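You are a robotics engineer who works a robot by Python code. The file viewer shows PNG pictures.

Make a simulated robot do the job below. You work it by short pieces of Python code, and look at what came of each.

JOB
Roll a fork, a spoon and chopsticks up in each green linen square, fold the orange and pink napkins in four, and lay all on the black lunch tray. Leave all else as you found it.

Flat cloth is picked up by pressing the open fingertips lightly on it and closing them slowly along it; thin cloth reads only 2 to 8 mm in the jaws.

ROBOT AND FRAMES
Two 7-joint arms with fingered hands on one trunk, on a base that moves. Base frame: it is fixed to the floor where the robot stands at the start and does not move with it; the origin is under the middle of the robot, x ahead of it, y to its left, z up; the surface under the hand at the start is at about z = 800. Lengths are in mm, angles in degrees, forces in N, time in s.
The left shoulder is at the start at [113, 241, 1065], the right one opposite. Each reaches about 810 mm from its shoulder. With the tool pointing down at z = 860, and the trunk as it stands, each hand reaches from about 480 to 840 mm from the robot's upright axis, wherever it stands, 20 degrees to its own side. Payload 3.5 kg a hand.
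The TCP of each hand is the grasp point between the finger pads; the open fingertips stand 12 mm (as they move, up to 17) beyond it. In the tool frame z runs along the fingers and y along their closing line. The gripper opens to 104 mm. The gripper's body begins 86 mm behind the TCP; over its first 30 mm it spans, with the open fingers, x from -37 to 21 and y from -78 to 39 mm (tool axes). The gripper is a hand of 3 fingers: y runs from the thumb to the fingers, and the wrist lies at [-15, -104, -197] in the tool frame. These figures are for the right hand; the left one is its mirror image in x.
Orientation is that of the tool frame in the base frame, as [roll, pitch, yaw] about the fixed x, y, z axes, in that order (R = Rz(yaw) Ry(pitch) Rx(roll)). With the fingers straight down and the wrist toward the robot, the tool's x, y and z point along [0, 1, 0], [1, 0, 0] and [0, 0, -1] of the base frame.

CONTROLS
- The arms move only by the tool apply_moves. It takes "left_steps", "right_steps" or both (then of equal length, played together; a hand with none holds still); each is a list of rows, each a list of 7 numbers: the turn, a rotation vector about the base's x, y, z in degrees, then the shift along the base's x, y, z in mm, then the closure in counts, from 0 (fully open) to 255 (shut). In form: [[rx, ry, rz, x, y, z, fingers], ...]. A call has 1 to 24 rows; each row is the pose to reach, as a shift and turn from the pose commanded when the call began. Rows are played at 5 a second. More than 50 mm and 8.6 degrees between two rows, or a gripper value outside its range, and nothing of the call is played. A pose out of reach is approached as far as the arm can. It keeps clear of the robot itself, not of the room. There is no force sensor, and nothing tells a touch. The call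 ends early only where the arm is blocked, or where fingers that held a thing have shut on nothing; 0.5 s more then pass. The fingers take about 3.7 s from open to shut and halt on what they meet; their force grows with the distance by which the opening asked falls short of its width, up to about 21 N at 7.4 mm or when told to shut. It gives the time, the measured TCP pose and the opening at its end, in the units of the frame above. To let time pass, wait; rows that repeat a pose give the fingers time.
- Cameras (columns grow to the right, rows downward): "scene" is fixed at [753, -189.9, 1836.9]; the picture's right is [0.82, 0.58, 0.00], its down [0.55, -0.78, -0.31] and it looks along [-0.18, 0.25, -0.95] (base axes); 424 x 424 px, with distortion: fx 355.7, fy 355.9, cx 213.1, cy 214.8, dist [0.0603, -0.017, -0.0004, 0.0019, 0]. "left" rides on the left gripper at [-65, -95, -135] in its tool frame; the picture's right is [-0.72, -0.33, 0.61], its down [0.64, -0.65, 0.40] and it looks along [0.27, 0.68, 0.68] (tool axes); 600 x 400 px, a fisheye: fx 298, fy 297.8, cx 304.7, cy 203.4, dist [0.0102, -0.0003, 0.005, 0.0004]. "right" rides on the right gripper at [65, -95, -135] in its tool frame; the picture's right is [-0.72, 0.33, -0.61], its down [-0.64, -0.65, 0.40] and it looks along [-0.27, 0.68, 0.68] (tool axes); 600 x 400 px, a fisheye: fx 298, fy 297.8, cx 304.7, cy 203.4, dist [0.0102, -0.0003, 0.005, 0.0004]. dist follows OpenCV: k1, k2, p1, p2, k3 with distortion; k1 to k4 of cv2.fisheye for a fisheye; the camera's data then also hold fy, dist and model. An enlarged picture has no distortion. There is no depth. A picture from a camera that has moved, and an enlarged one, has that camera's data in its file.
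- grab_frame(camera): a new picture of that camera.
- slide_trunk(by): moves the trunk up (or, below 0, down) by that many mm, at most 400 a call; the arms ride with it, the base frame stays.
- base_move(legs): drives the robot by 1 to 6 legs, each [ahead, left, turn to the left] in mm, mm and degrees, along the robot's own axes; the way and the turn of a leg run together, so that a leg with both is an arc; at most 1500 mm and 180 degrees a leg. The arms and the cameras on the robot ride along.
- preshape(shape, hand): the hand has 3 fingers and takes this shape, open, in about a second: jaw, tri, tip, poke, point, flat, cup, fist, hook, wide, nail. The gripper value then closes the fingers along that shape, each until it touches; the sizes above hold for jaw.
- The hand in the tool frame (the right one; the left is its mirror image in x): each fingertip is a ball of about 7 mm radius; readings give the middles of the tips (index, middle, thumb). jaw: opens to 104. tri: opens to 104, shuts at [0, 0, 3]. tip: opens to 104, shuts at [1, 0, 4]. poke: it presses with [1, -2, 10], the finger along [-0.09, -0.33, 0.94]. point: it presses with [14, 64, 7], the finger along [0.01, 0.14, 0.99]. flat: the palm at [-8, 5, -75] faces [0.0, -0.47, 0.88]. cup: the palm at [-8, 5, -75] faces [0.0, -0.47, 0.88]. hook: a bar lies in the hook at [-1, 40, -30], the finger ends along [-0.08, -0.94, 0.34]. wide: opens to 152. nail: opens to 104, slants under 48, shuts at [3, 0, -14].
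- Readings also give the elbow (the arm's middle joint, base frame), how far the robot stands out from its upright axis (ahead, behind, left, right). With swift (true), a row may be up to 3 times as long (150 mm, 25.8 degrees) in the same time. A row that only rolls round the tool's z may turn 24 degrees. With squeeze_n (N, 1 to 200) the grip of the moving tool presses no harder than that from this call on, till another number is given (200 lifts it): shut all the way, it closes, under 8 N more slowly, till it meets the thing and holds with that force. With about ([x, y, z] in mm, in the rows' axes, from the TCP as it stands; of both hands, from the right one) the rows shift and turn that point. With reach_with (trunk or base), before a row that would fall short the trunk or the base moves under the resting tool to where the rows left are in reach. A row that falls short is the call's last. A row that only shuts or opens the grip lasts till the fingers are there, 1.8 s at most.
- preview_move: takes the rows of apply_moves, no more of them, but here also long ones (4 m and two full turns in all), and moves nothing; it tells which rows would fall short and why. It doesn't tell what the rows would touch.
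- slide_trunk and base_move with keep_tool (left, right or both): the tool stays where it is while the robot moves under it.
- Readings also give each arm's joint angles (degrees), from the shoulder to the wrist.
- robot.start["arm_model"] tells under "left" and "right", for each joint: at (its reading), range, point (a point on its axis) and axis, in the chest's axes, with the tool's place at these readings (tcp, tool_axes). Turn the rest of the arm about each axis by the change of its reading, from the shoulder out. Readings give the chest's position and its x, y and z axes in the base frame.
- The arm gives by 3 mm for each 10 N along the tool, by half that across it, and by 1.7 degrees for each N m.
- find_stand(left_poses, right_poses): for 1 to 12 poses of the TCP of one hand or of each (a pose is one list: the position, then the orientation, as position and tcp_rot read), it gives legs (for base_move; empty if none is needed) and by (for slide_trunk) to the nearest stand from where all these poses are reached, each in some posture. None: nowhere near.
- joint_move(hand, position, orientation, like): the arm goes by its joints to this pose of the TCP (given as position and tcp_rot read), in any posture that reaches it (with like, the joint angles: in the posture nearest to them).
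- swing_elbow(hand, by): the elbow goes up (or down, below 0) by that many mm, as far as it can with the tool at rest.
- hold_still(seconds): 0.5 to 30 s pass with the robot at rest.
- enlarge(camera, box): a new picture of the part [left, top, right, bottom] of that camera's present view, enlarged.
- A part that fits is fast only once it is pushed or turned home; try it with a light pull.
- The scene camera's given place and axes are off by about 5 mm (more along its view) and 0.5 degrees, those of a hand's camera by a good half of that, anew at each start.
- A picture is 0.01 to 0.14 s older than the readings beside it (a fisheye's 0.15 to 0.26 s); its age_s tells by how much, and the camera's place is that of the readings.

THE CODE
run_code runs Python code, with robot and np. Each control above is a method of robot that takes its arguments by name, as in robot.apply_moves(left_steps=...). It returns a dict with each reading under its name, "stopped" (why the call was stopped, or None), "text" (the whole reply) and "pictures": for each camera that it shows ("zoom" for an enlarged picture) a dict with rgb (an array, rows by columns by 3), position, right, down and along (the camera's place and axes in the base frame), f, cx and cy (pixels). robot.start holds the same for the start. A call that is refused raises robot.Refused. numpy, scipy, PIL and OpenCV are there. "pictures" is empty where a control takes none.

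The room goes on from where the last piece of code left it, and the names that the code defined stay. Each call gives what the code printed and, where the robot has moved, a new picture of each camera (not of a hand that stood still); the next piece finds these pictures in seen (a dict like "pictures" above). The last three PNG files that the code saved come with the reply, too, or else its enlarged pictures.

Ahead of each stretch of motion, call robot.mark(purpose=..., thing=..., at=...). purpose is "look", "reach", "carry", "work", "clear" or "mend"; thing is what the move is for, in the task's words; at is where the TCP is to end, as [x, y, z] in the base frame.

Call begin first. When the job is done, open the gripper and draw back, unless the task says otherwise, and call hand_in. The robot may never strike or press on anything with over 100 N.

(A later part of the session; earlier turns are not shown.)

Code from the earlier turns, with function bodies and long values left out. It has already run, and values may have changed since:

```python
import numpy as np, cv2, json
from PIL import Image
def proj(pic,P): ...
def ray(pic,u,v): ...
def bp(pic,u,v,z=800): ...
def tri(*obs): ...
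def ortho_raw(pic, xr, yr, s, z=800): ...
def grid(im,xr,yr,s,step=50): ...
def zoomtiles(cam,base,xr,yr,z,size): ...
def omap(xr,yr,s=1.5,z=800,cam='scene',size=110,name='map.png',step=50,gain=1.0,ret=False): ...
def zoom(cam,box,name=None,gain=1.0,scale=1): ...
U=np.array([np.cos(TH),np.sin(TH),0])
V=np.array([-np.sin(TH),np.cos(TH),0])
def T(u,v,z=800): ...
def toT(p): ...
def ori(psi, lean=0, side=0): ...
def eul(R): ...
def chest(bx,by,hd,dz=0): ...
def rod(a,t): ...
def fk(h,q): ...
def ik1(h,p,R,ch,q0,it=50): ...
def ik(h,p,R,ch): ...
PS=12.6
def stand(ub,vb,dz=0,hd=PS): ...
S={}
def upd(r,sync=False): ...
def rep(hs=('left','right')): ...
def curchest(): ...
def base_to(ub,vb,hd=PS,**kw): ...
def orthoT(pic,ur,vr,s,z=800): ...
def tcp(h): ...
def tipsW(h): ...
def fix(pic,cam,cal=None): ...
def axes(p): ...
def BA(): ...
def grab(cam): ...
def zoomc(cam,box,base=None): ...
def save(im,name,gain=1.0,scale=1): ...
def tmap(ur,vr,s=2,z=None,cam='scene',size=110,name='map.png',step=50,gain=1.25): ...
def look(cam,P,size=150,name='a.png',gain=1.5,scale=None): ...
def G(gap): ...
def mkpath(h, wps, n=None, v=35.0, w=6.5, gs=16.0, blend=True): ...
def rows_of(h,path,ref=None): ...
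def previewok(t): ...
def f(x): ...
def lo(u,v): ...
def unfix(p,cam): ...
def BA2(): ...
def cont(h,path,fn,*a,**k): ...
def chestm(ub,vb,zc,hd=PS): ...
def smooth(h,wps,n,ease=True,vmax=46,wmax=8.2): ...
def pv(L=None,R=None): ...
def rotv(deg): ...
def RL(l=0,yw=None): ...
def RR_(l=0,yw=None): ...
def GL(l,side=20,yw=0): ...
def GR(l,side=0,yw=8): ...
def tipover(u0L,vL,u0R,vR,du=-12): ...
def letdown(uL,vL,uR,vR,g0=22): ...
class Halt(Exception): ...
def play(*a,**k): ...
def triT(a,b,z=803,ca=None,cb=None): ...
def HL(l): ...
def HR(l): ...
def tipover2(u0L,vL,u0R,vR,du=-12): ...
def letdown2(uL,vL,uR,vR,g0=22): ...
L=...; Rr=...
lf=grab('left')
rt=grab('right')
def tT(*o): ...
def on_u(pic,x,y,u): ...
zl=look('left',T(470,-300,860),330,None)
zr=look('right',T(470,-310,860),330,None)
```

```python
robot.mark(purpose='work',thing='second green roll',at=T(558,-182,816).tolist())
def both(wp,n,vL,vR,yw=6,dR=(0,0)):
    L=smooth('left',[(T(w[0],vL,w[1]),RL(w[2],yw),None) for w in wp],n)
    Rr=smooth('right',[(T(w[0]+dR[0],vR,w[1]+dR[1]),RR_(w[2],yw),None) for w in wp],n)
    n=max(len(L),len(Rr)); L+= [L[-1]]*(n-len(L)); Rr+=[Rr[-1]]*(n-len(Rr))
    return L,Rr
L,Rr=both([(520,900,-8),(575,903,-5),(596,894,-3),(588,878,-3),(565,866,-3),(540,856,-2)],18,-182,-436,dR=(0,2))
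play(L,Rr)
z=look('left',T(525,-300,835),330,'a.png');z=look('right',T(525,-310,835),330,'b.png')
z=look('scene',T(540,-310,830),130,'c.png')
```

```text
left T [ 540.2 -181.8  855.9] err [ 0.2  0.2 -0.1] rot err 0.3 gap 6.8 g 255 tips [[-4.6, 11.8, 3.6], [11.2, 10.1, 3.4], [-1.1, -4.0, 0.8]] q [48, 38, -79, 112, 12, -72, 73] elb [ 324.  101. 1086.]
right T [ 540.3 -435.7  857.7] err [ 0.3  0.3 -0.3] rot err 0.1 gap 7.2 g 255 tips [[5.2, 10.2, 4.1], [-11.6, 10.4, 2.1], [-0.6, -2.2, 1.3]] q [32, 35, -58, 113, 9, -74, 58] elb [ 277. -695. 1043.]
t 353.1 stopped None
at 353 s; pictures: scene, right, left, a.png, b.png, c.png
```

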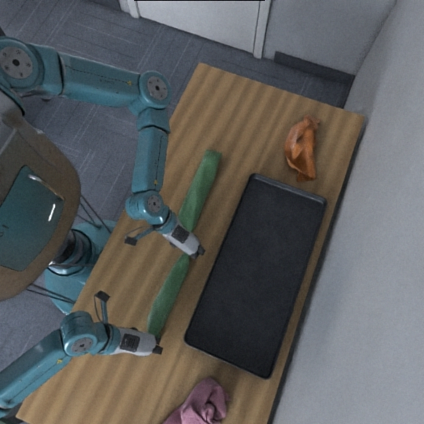

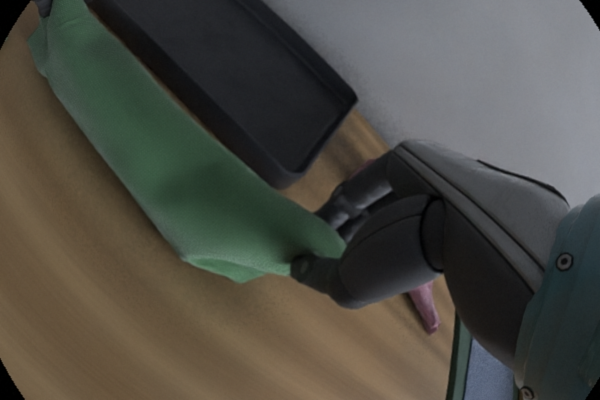

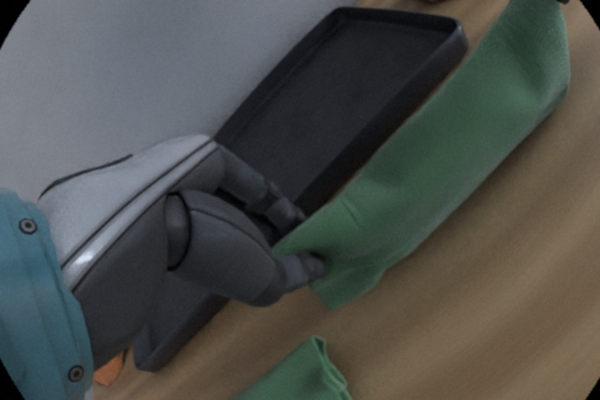

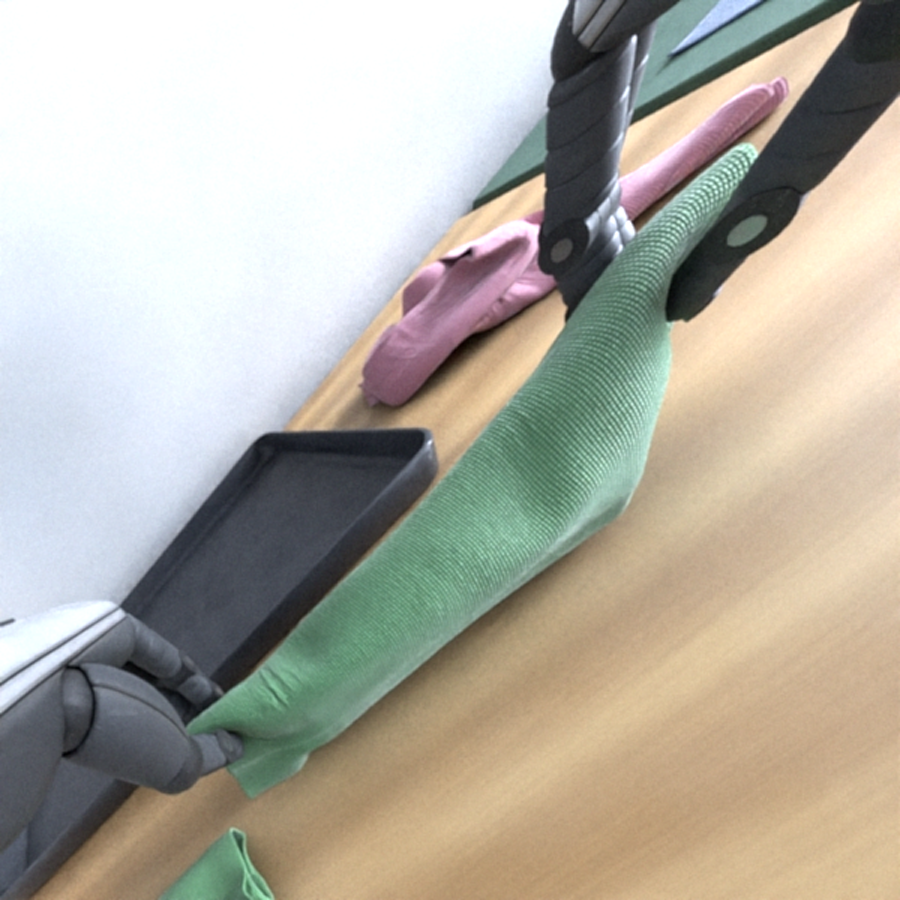

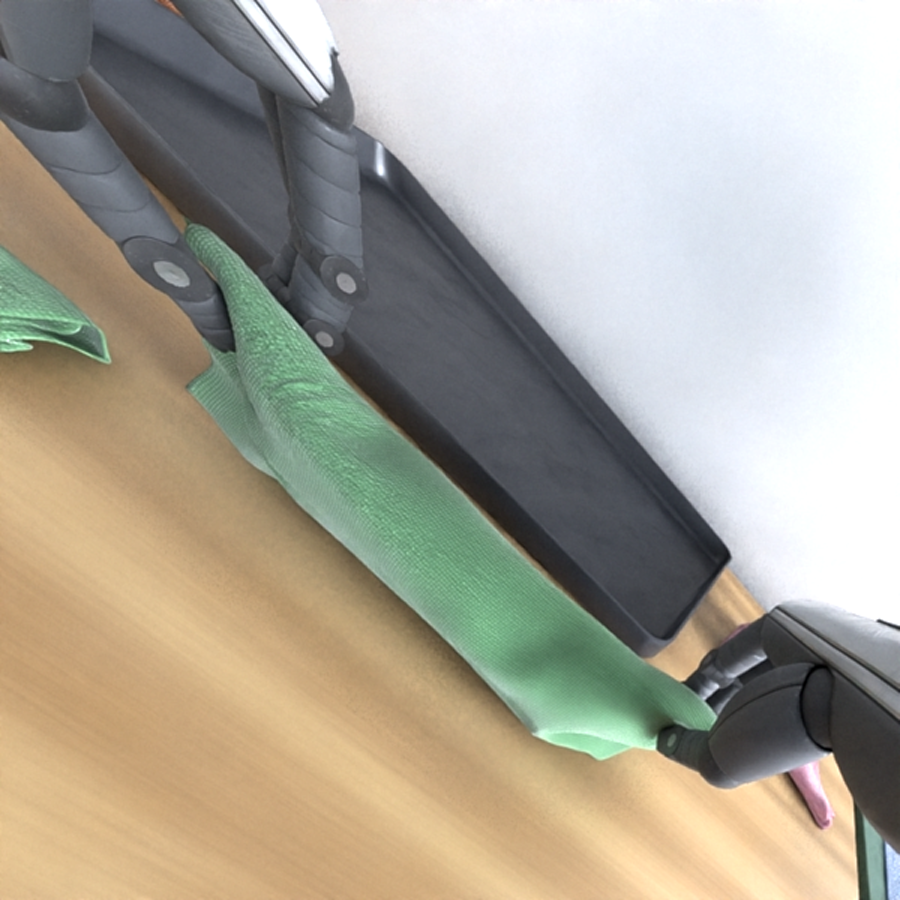

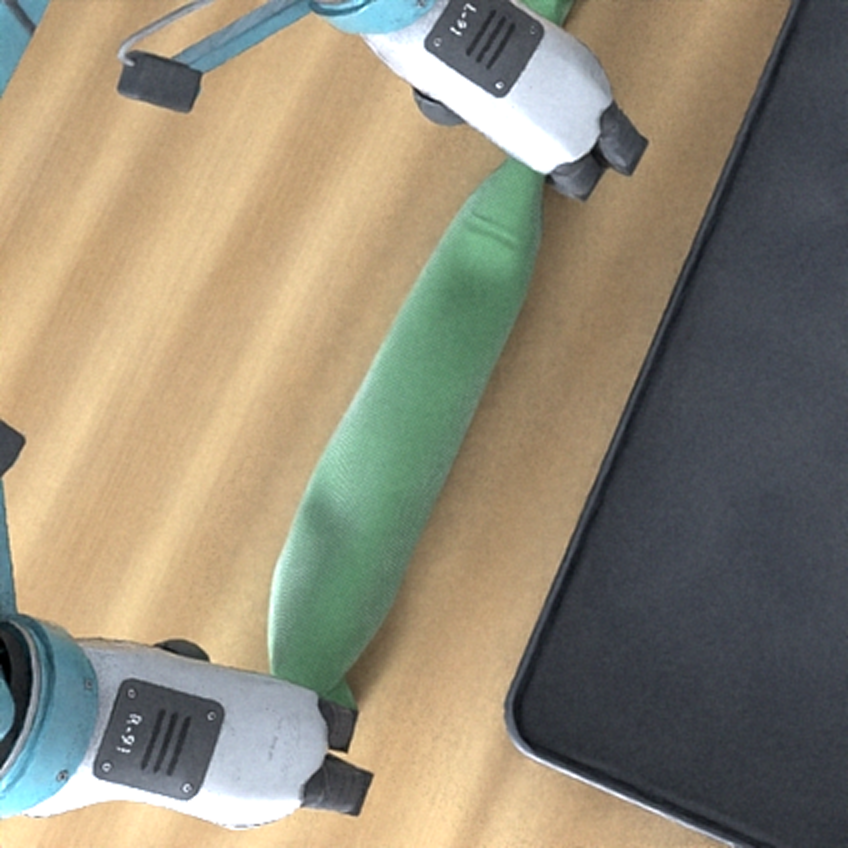

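```python
L=smooth('left',[(T(528,-182,840),RL(0,6),None),(T(526,-182,828),RL(3,6),None),(T(545,-182,819),RL(10,6),None)],9)
Rr=smooth('right',[(T(538,-436,843),RR_(0,6),None),(T(544,-436,830),RR_(4,6),None),(T(555,-436,821),RR_(10,6),None)],9)
play(L,Rr,quiet=True)
robot.mark(purpose='clear',thing='second green roll',at=T(535,-182,875).tolist())
L=mkpath('left',[(T(545,-182,822),RL(9,6),G(24),4),(T(543,-182,834),RL(7,6),G(44),4),(T(535,-176,875),RL(4,6),G(56),3)])
Rr=mkpath('right',[(T(555,-436,824),RR_(9,6),G(24),4),(T(553,-436,836),RR_(7,6),G(44),4),(T(545,-440,877),RR_(4,6),G(56),3)])
play(L,Rr)
z=look('left',T(535,-300,815),330,'a.png');z=look('right',T(535,-310,815),330,'b.png')
tmap((420,630),(-490,200),s=1.8,z=808,cam='scene',name='map.png',step=20)
```

```text
left T [ 534.7 -175.9  874.6] err [-0.3  0.1 -0.4] rot err 0.2 gap 54.0 g 118 tips [[-6.0, 33.0, 4.2], [10.9, 34.5, 3.9], [0.3, -35.1, 2.4]] q [51, 39, -77, 113, 24, -76, 69] elb [ 334.  105. 1101.]
right T [ 545.1 -440.   876.9] err [ 0.1 -0.  -0.1] rot err 0.2 gap 54.0 g 118 tips [[6.8, 35.0, 3.8], [-10.7, 34.9, 3.7], [-0.4, -35.5, 2.7]] q [37, 34, -56, 112, 19, -80, 54] elb [ 298. -694. 1055.]
t 358.2 stopped None
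at 358 s; pictures: scene, right, left, a.png, b.png, map.png
```

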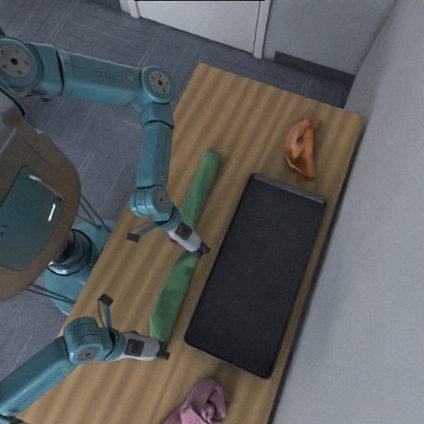

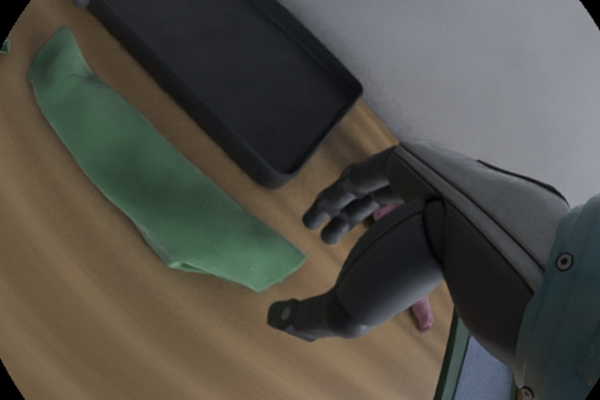

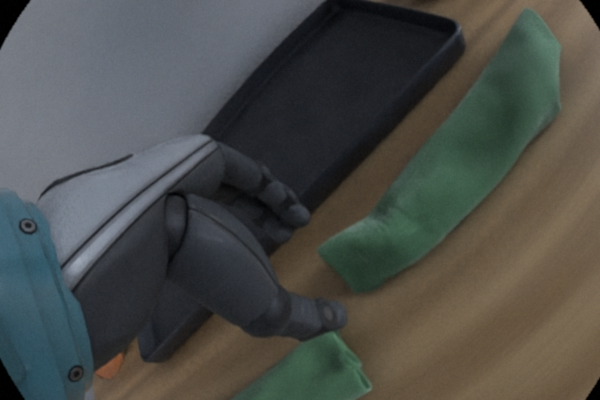

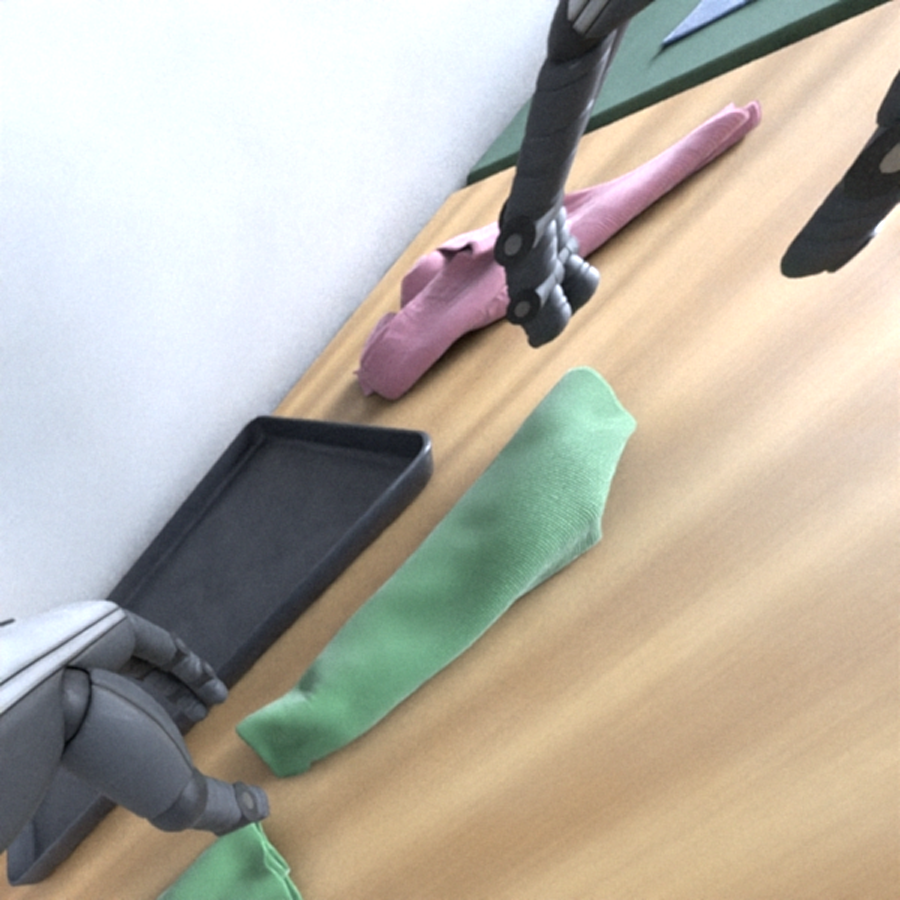

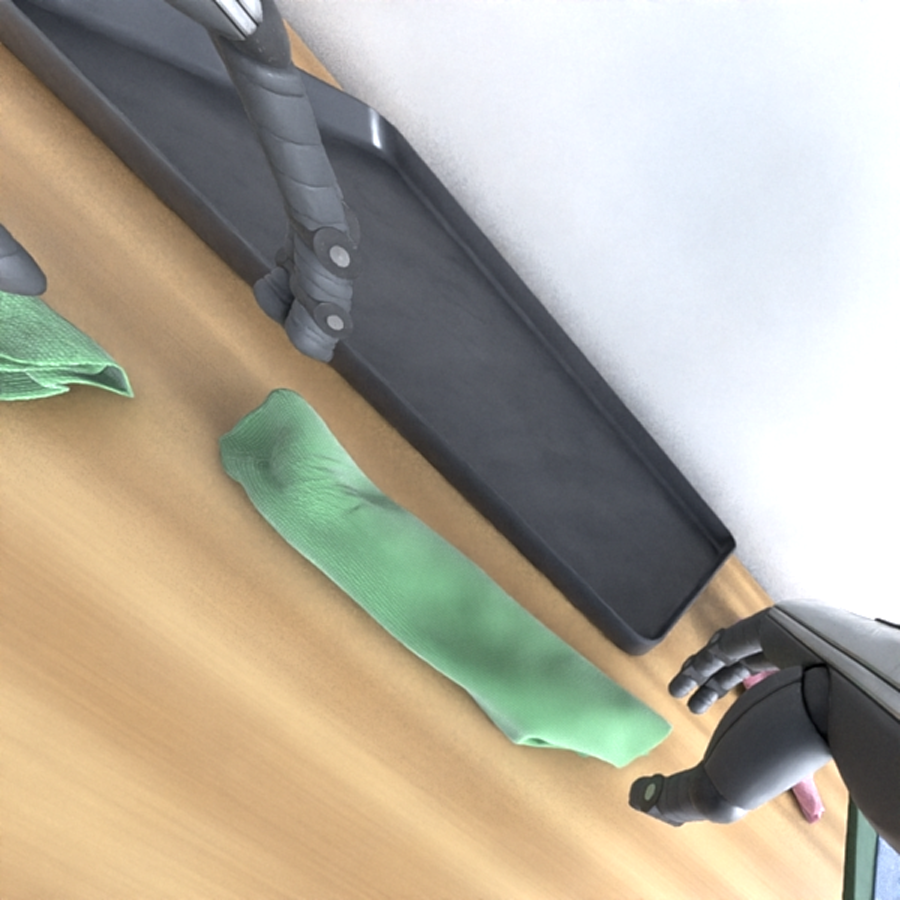

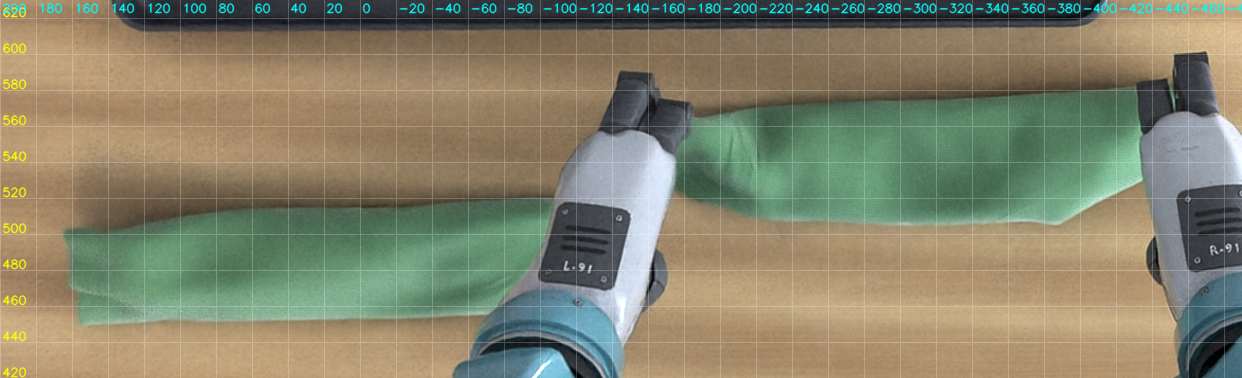

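```python
import glob,os
fs=sorted(glob.glob('*.png'),key=os.path.getmtime); print(os.getcwd(),len(fs),fs[-30:])
```

```text
/workdir/runs/start0 6 ['s.png', 'map2.png', 'c.png', 'a.png', 'b.png', 'map.png']
at 358 s; pictures: none, as the robot has not moved
```

```python
tmap((420,560),(-160,190),s=3.5,z=812,cam='scene',size=70,name='map.png',step=50,gain=1.6)
b=grab('right'); z=zoomc('right',[0,10,70,80],b); save(z['rgb'],'a.png',1.7,1.5)
b=grab('left'); z=zoomc('left',[230,300,380,400],b); save(z['rgb'],'b.png',1.7,1.5)
```

```text
at 358 s; pictures: map.png, a.png, b.png
```

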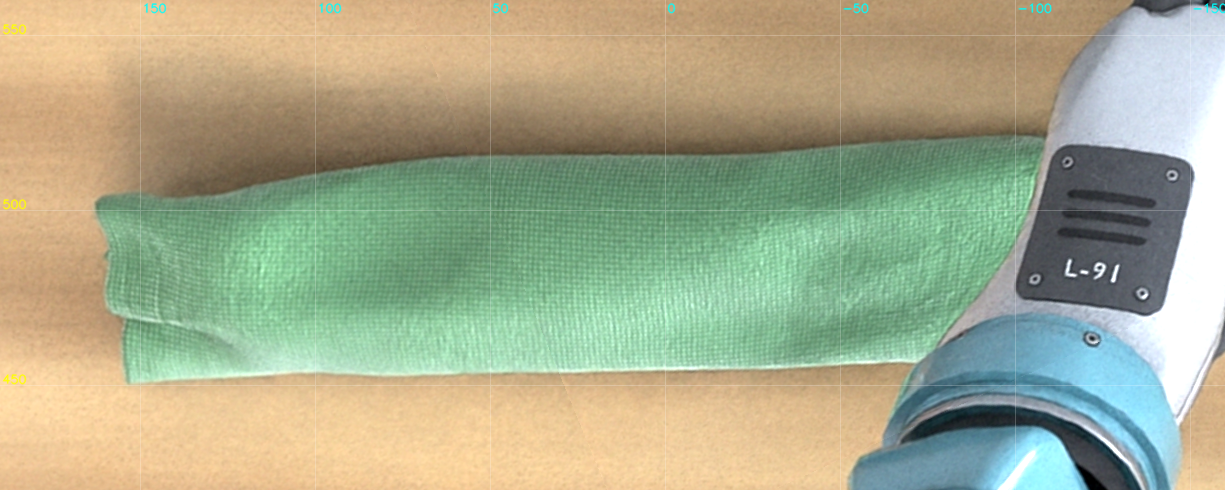

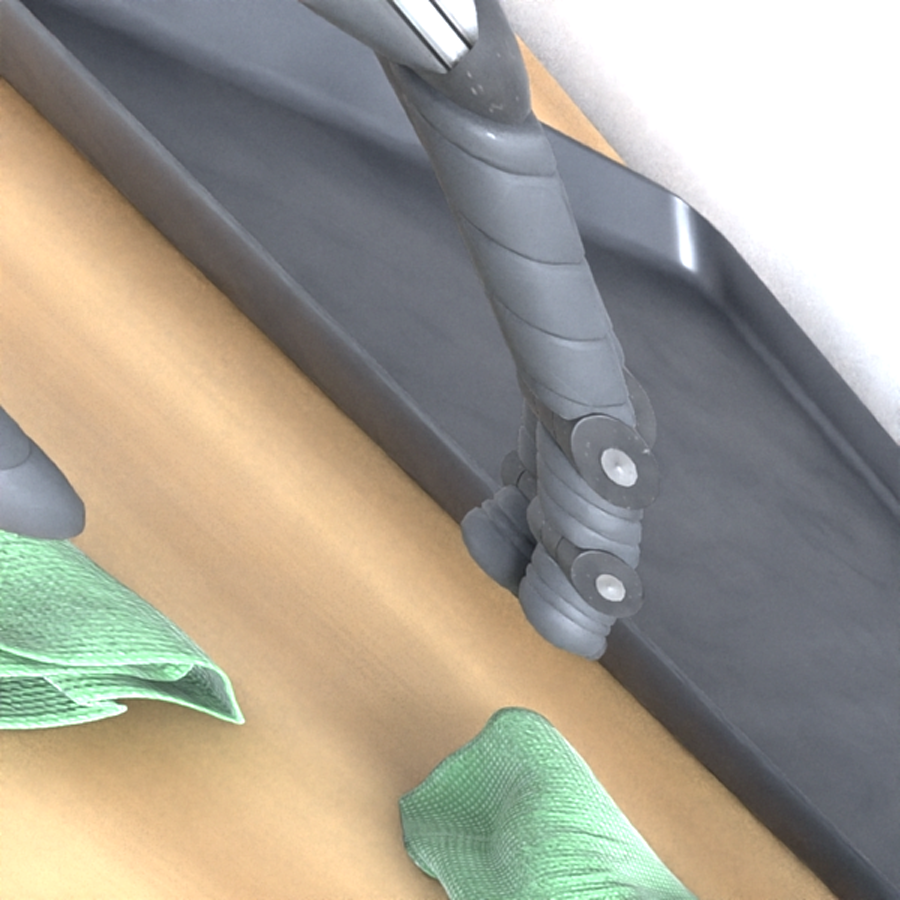

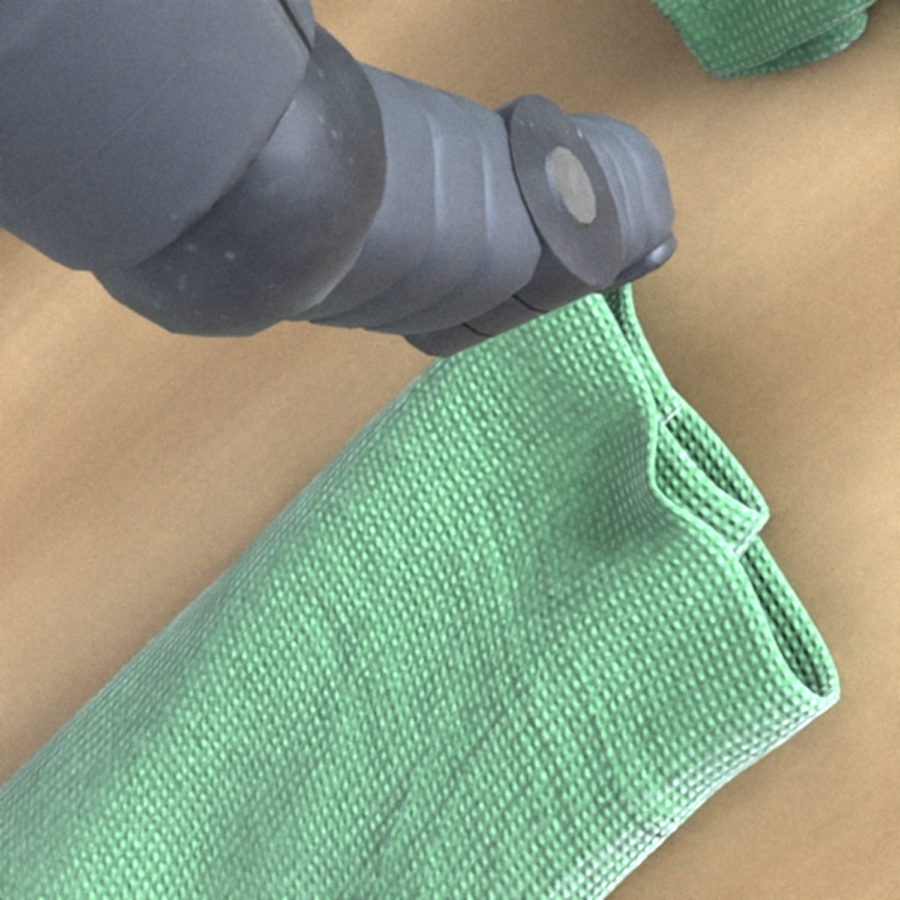

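```python
ch=chestm(92.4,-303.6,1270)
camR=np.array([65,-95,-135.])
for yw in (40,55,70,85):
  for ln in (-35,-45,-55):
    R=ori(PS+yw,ln)
    C=T(474,-400,862); p=C-R@camR
    q,err,mg,jt=ik('right',p,R,ch)[:4]
    tgt=T(480,-138,810); d=R.T@(tgt-C); d/=np.linalg.norm(d)
    ax=np.array([-0.27,0.68,0.68]); rr=np.array([-0.72,0.33,-0.61]); dn=np.array([-0.64,-0.65,0.40])
    th=np.arccos(d@ax/np.linalg.norm(ax)); ph=np.arctan2(d@dn,d@rr)
    w=p+R@np.array([-15,-104,-197.])
    print(yw,ln,'tcp',np.round(toT(p)),'wrist',np.round(toT(w)),'err',round(err,1),'mg',round(mg),jt,'px',np.round([304+298*th*np.cos(ph),203+298*th*np.sin(ph)]),np.round(q).astype(int))
```

```text
40 -35 tcp [ 635. -350.  806.] wrist [ 493. -489.  908.] err 0.0 mg 46 2 px [39.  6.] [ 32  23 -58  71  38   1  -1]
40 -45 tcp [ 640. -345.  834.] wrist [ 487. -494.  899.] err 0.0 mg 47 2 px [10. 38.] [ 31  24 -59  70  38  13  -1]
40 -55 tcp [ 642. -344.  862.] wrist [ 483. -497.  890.] err 0.0 mg 47 2 px [-21.  69.] [ 31  24 -61  69  39  25   0]
55 -35 tcp [ 616. -310.  806.] wrist [ 515. -481.  908.] err 0.0 mg 47 2 px [104.  47.] [ 49  24 -86  64  28  14  25]
55 -45 tcp [ 621. -304.  834.] wrist [ 511. -487.  899.] err 0.0 mg 47 2 px [71. 84.] [ 48  24 -87  63  40  25  14]
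55 -55 tcp [ 622. -302.  862.] wrist [ 507. -492.  890.] err 0.0 mg 44 2 px [ 38. 121.] [ 37  21 -66  61  12  32  28]
70 -35 tcp [ 588. -276.  806.] wrist [ 534. -468.  908.] err 0.0 mg 42 2 px [166.  93.] [ 53  19 -92  56   2  26  50]
70 -45 tcp [ 591. -269.  834.] wrist [ 532. -475.  899.] err 0.0 mg 42 2 px [131. 132.] [ 50  19 -88  55  10  35  40]
70 -55 tcp [ 592. -267.  862.] wrist [ 530. -480.  890.] err 0.0 mg 41 2 px [ 97. 172.] [ 47  18 -81  52  10  44  37]
85 -35 tcp [ 552. -251.  806.] wrist [ 550. -450.  908.] err 0.0 mg 36 2 px [225. 141.] [ 54  13 -91  48 -14  40  59]
85 -45 tcp [ 553. -244.  834.] wrist [ 549. -457.  899.] err 0.0 mg 36 2 px [190. 182.] [ 52  13 -89  46  -5  48  51]
85 -55 tcp [ 553. -241.  862.] wrist [ 549. -463.  890.] err 0.0 mg 35 2 px [157. 223.] [ 50  12 -84  42  -1  57  46]
at 358 s; pictures: none, as the robot has not moved
```

```python
R=ori(PS+55,-52); C=T(476,-465,884); p=C-R@camR; print(np.round(toT(p)))
robot.mark(purpose='look',thing='first green roll',at=p.tolist())
Rr=smooth('right',[(T(580,-420,900),ori(PS+28,-22),G(36)),(p,R,G(22))],12)
play(None,Rr)
z=look('right',T(482,-136,810),70,'a.png',gain=1.8)
```

```text
[ 624. -367.  876.]
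right T [ 623.8 -366.4  875.8] err [-0.   0.8  0.1] rot err 0.2 gap 21.6 g 201 tips [[5.6, 15.4, 3.0], [-11.1, 18.5, 3.8], [0.5, -14.2, 1.8]] q [35, 32, -61, 70, 1, 30, 41] elb [ 294. -679. 1042.]
t 361.3 stopped None
at 361 s; pictures: scene, right, a.png
```

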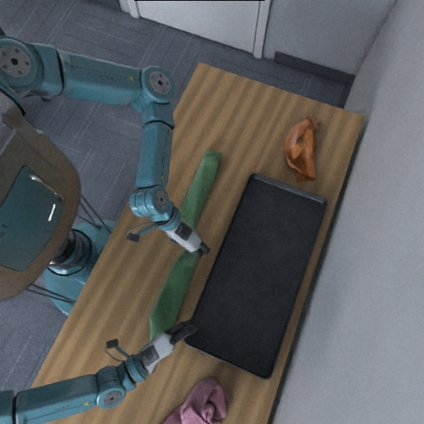

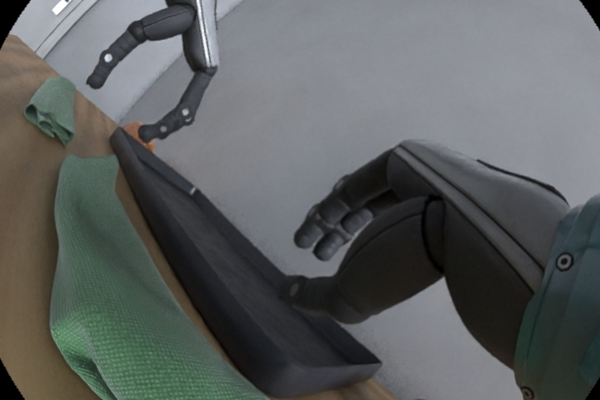

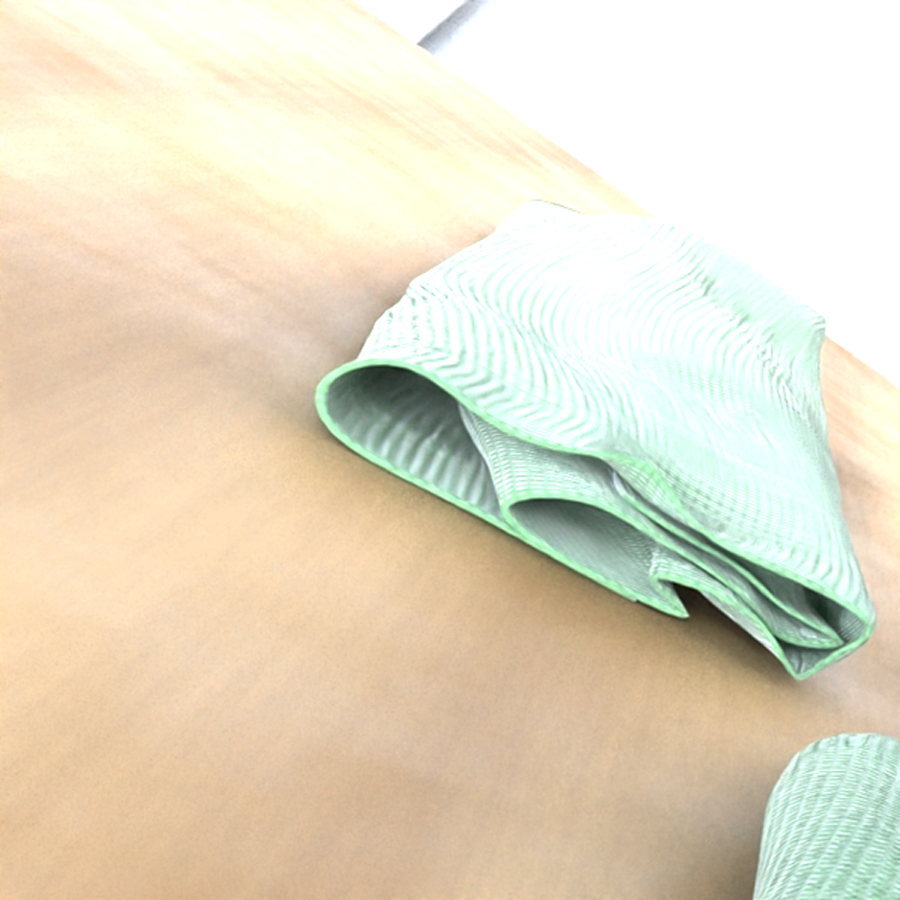

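```python
b=grab('right'); z=zoomc('right',[22,92,82,152],b); 
im=z['rgb'].astype(float)/255; im=np.clip(im**0.75*1.15,0,1); Image.fromarray((im*255).astype(np.uint8)).resize((1300,1300),Image.LANCZOS).crop((100,200,1300,1100)).save('a.png')
```

```text
at 361 s; pictures: a.png
```

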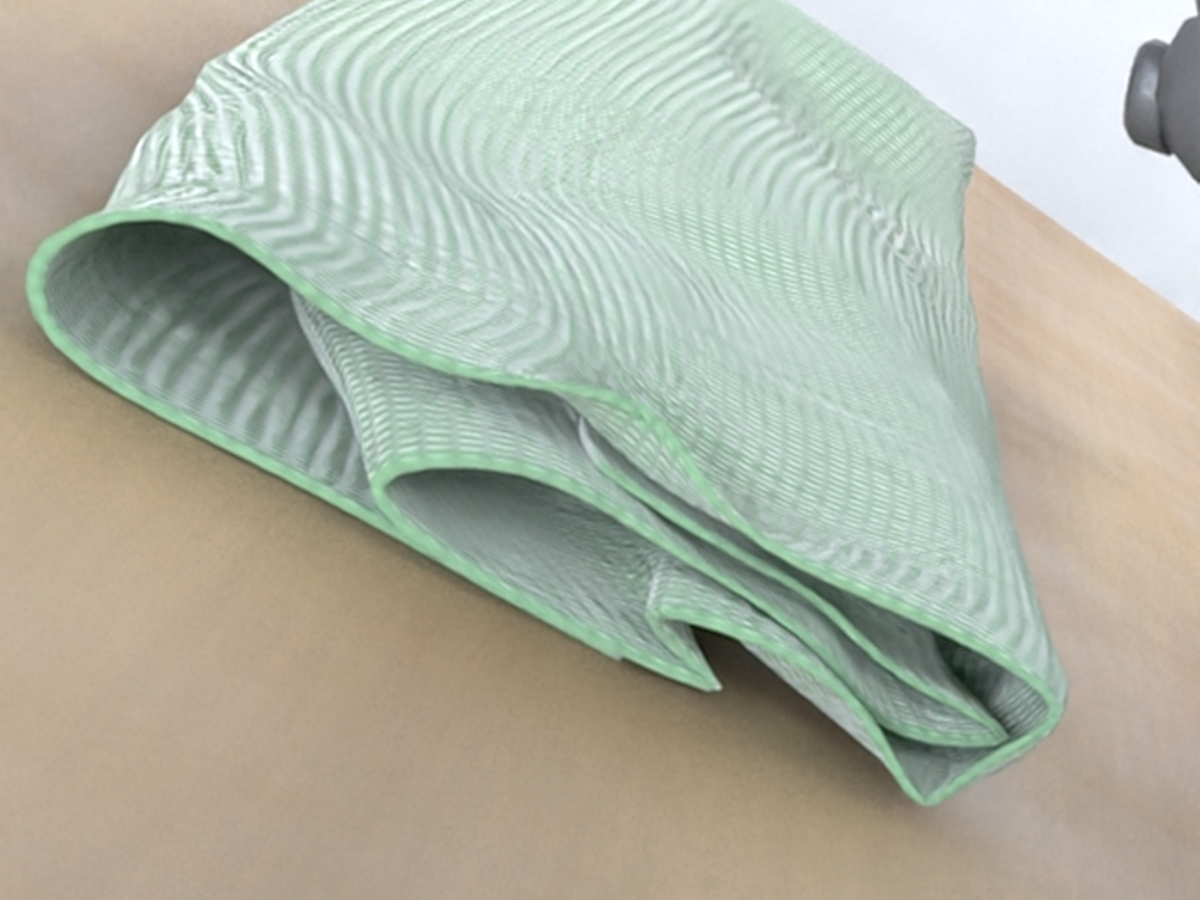

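```python
def zz_(x,y): return ((x+100)*600/1300,(y+200)*600/1300)
def on_v(pic,x,y,v):
    d=ray(pic,x,y); o=np.array(pic['position'],float)
    if isinstance(d,tuple): o,d=d
    t=(v-o@V)/(d@V); return np.round(toT(o+t*d),1)
print(toT(z['position']))
for n,pt in dict(rear=(30,290),reartop=(150,215),rearbot=(200,420),innerrear=(380,490),innertop=(500,465),seam=(620,660),front=(1060,710),fb=(930,800)).items(): print(n,on_v(z,*zz_(*pt),-136))
for n,pt in dict(deep=(295,295),mid=(345,390),floor=(230,260),floor2=(150,235),infloor=(500,485),infloor2=(420,490)).items():
    print(n,[np.round(toT(bp(z,*zz_(*pt),h)),0).tolist() for h in (802,806,810)])
print('wr',[np.round(toT(bp(z,*zz_(160,150),h)),0).tolist() for h in (806,810,815,820)])
```

```text
[ 471.58987531 -463.86613264  882.45372575]
rear [ 461.  -136.   806.9]
reartop [ 462.1 -136.   816.4]
rearbot [ 471.4 -136.   804.3]
innerrear [ 480.6 -136.   806.2]
innertop [ 484.1 -136.   812.9]
seam [ 497.4 -136.   803.2]
front [ 520.3 -136.   818.8]
fb [ 518.3 -136.   805.4]
deep [[470.0, -63.0, 802.0], [470.0, -83.0, 806.0], [470.0, -103.0, 810.0]]
mid [[476.0, -89.0, 802.0], [476.0, -108.0, 806.0], [475.0, -127.0, 810.0]]
floor [[465.0, -64.0, 802.0], [466.0, -84.0, 806.0], [466.0, -104.0, 810.0]]
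floor2 [[461.0, -73.0, 802.0], [462.0, -92.0, 806.0], [462.0, -111.0, 810.0]]
infloor [[487.0, -92.0, 802.0], [486.0, -111.0, 806.0], [485.0, -129.0, 810.0]]
infloor2 [[483.0, -110.0, 802.0], [482.0, -128.0, 806.0], [482.0, -146.0, 810.0]]
wr [[457.0, -55.0, 806.0], [458.0, -77.0, 810.0], [459.0, -103.0, 815.0], [460.0, -130.0, 820.0]]
at 361 s; pictures: none, as the robot has not moved
```

```python
tmap((630,860),(130,450),s=4,z=815,cam='scene',size=70,name='map.png',step=50,gain=1.4)
z=look('scene',T(740,285,815),74,'a.png',gain=1.4)
z=look('scene',T(720,-560,815),80,'b.png',gain=1.4)
```

```text
at 361 s; pictures: map.png, a.png, b.png
```

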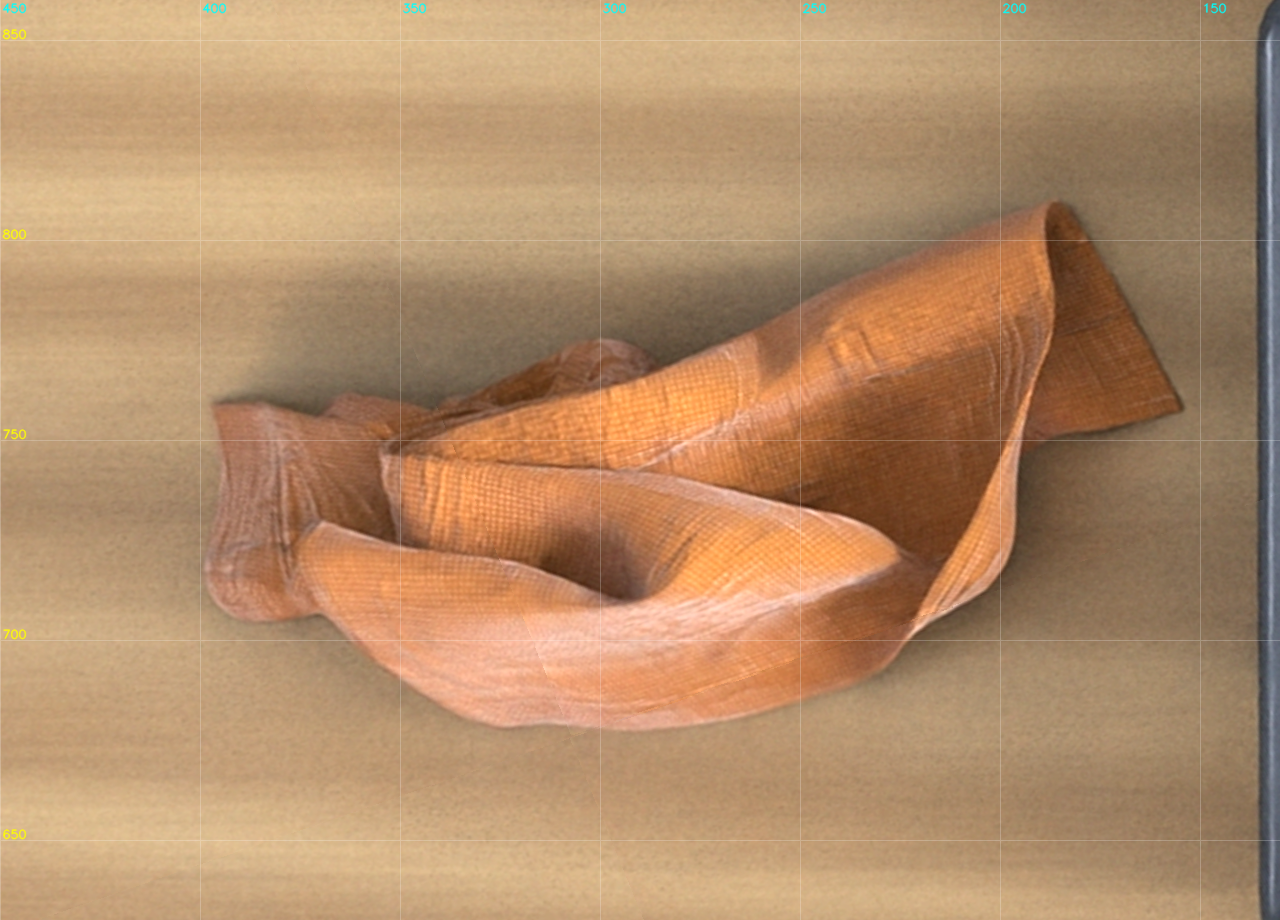

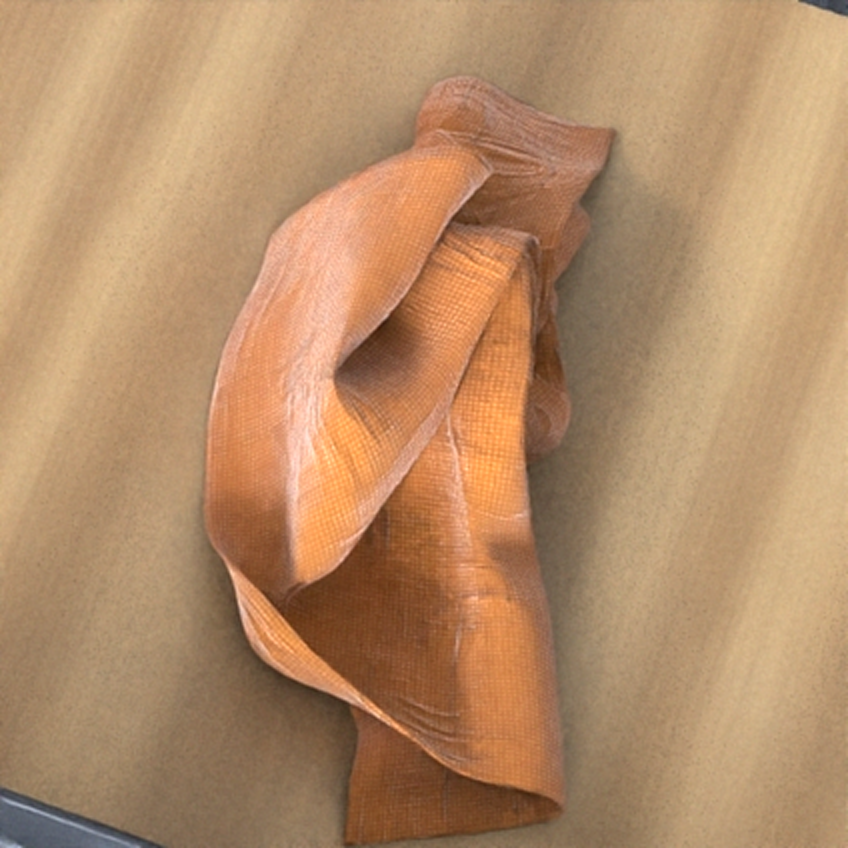

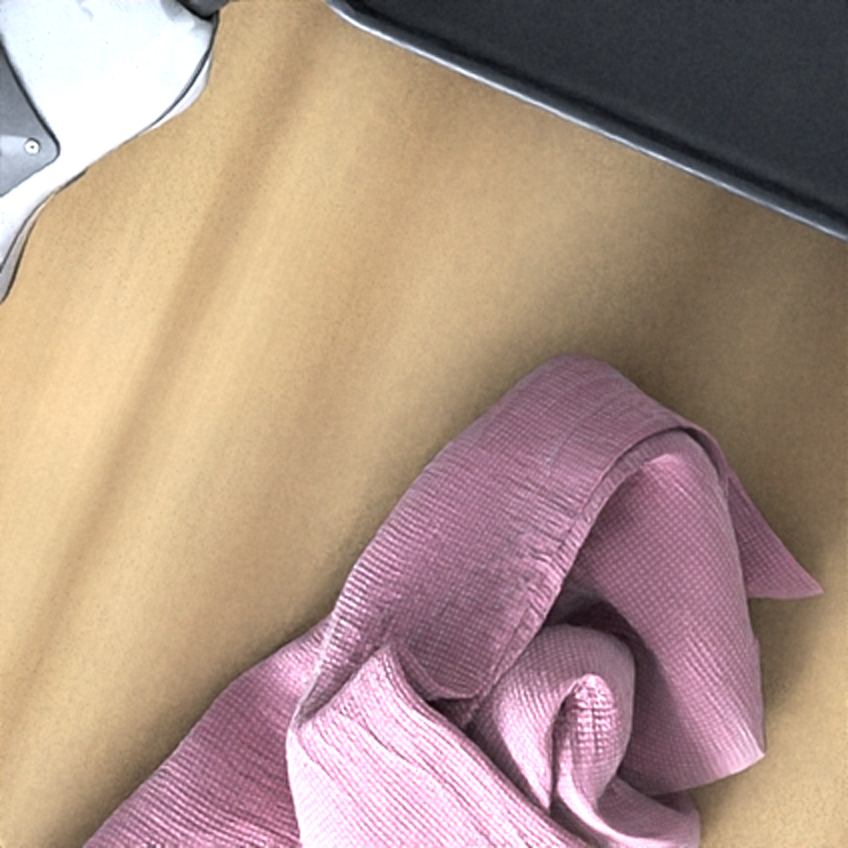

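```python
robot.mark(purpose='reach',thing='orange napkin',at=T(650,380,925).tolist())
Rr=smooth('right',[(T(625,-380,905),ori(PS+32,-26),G(30)),(T(640,-400,925),ori(PS+10,0),G(36))],10)
L=smooth('left',[(T(590,-170,905),ori(PS-8,2),G(46)),(T(640,-160,925),ori(PS-10,0),G(36))],len(Rr))
play(L,Rr,quiet=True)
base_to(88,250); rep()
z=look('left',T(735,300,815),230,'a.png',gain=1.3);z=look('right',T(745,250,815),230,'b.png',gain=1.3)
```

```text
base [ 90.3 246.7] 12.3 stopped None
left T [635.6 389.3 925. ] err [0. 0. 0.] rot err 0.0 gap 35.6 g 167 tips [[-5.9, 24.6, 3.7], [10.7, 25.2, 3.8], [0.3, -26.1, 2.9]] q [62, 36, -72, 97, 35, -66, 53] elb [ 363.  643. 1135.]
right T [635.  149.5 925.2] err [0. 0. 0.] rot err 0.0 gap 36.0 g 167 tips [[6.5, 24.8, 3.7], [-11.5, 25.1, 4.0], [-0.2, -25.2, 2.6]] q [54, 26, -62, 95, 27, -73, 49] elb [ 363. -104. 1097.]
t 367.2 stopped None
at 367 s; pictures: scene, right, left, a.png, b.png
```

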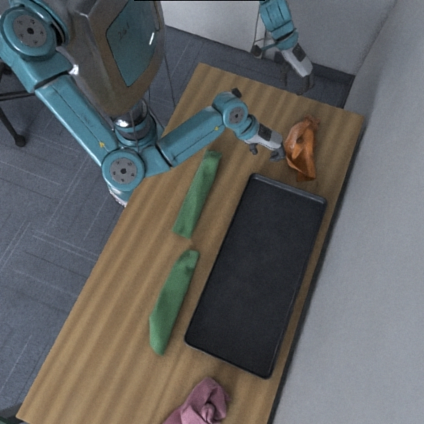

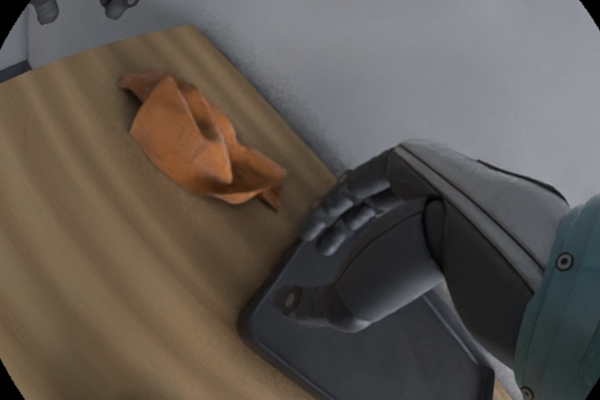

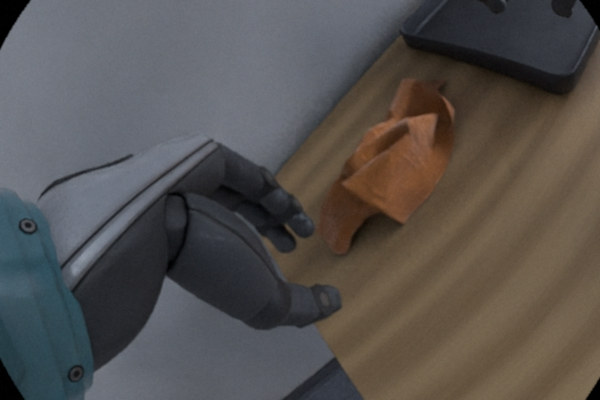

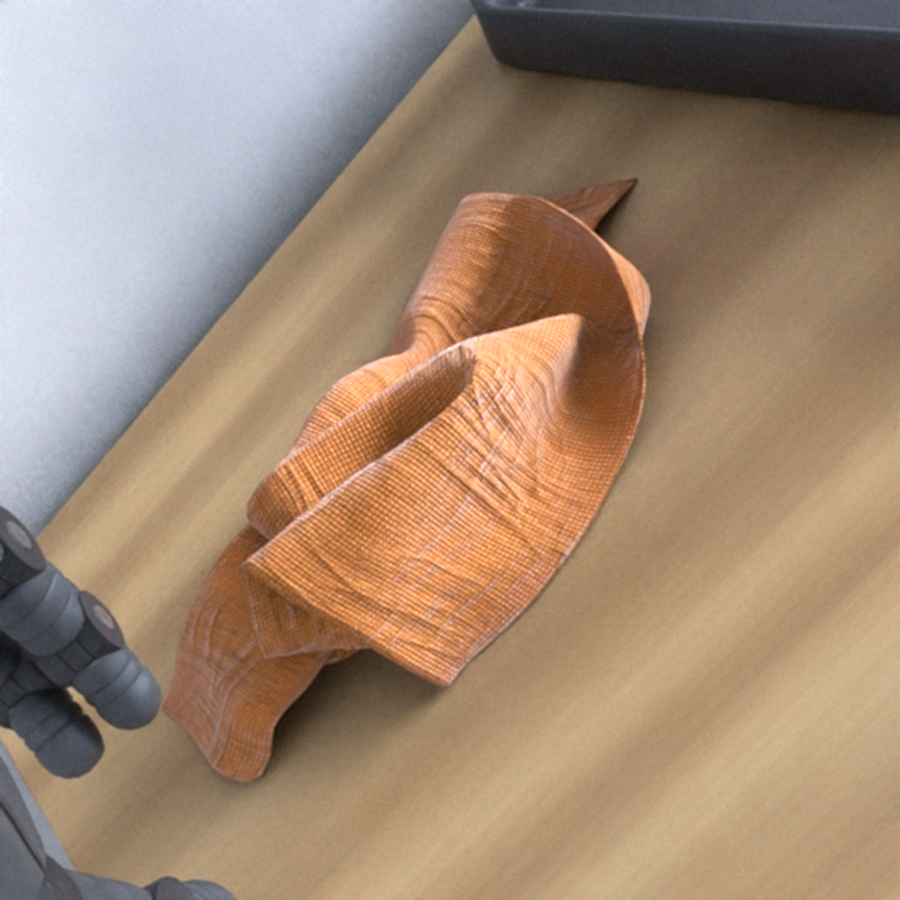

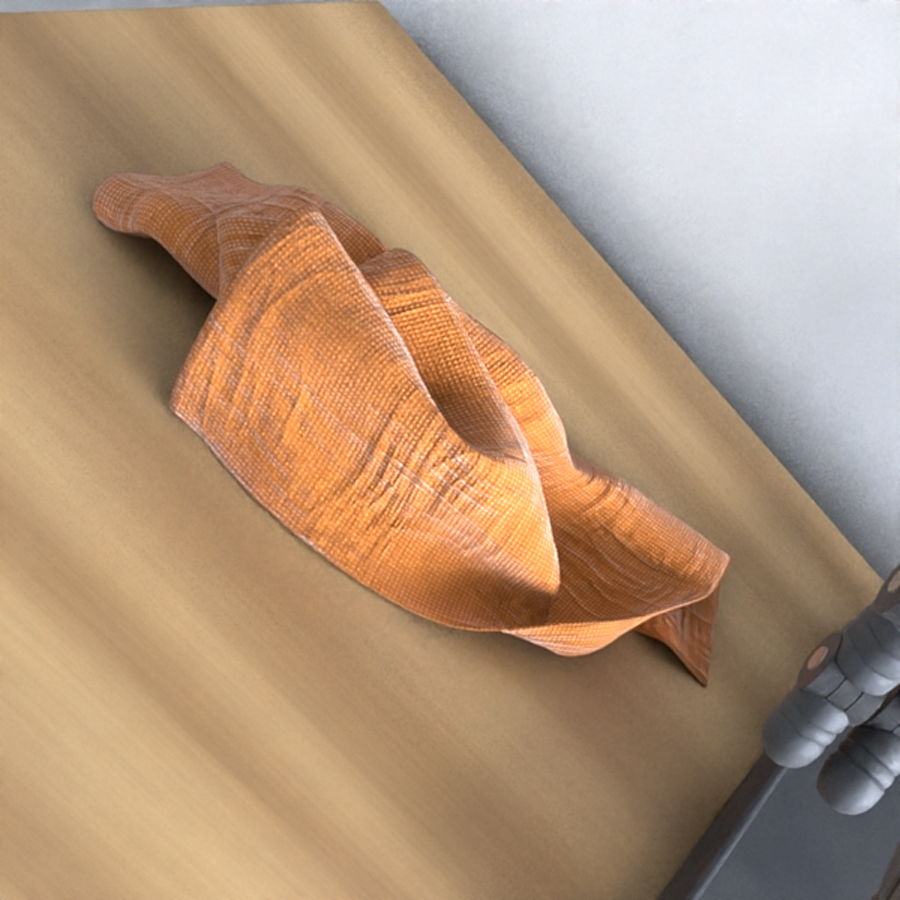

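```python
zl=look('left',T(735,300,815),230,'a.png',gain=1.3);zr=look('right',T(745,250,815),230,'b.png',gain=1.3)
pts=dict(B=((446,686),(170,407)),ridge=((244,566),(316,207)),A=((637,179),(706,686)),loop=((468,195),(729,556)),C=((162,708),(226,163)),Cfold=((255,780),(94,200)),peak=((580,316),(558,592)),BCmid=((362,645),(218,300)),cross=((641,342),(505,632)))
for k,(a,b) in pts.items(): print(k,tT((zl,a[0]/1.5,a[1]/1.5),(zr,b[0]/1.5,b[1]/1.5)))
z=look('right',T(775,175,808),80,'a.png',gain=1.4); z=look('left',T(685,340,808),110,'b.png',gain=1.4)
tmap((730,840),(130,240),s=8,z=801,cam='scene',size=70,name='map.png',step=10,gain=1.5)
```

```text
B (array([677. , 333.2, 801.9]), [1.3, 1.3])
ridge (array([724.1, 346.1, 854.5]), [1.9, 1.9])
A (array([759.2, 159.1, 799.1]), [1.6, 1.6])
loop (array([802.5, 189.9, 814.5]), [1.7, 1.7])
C (array([758.6, 407.3, 800.4]), [2.1, 2.1])
Cfold (array([701.7, 396. , 808.2]), [2.9, 2.9])
peak (array([721.6, 220.7, 818.7]), [1.5, 1.5])
BCmid (array([690.4, 340.5, 832.8]), [3.5, 3.5])
cross (array([698.1, 221.4, 816.9]), [0.2, 0.2])
at 367 s; pictures: a.png, b.png, map.png
```

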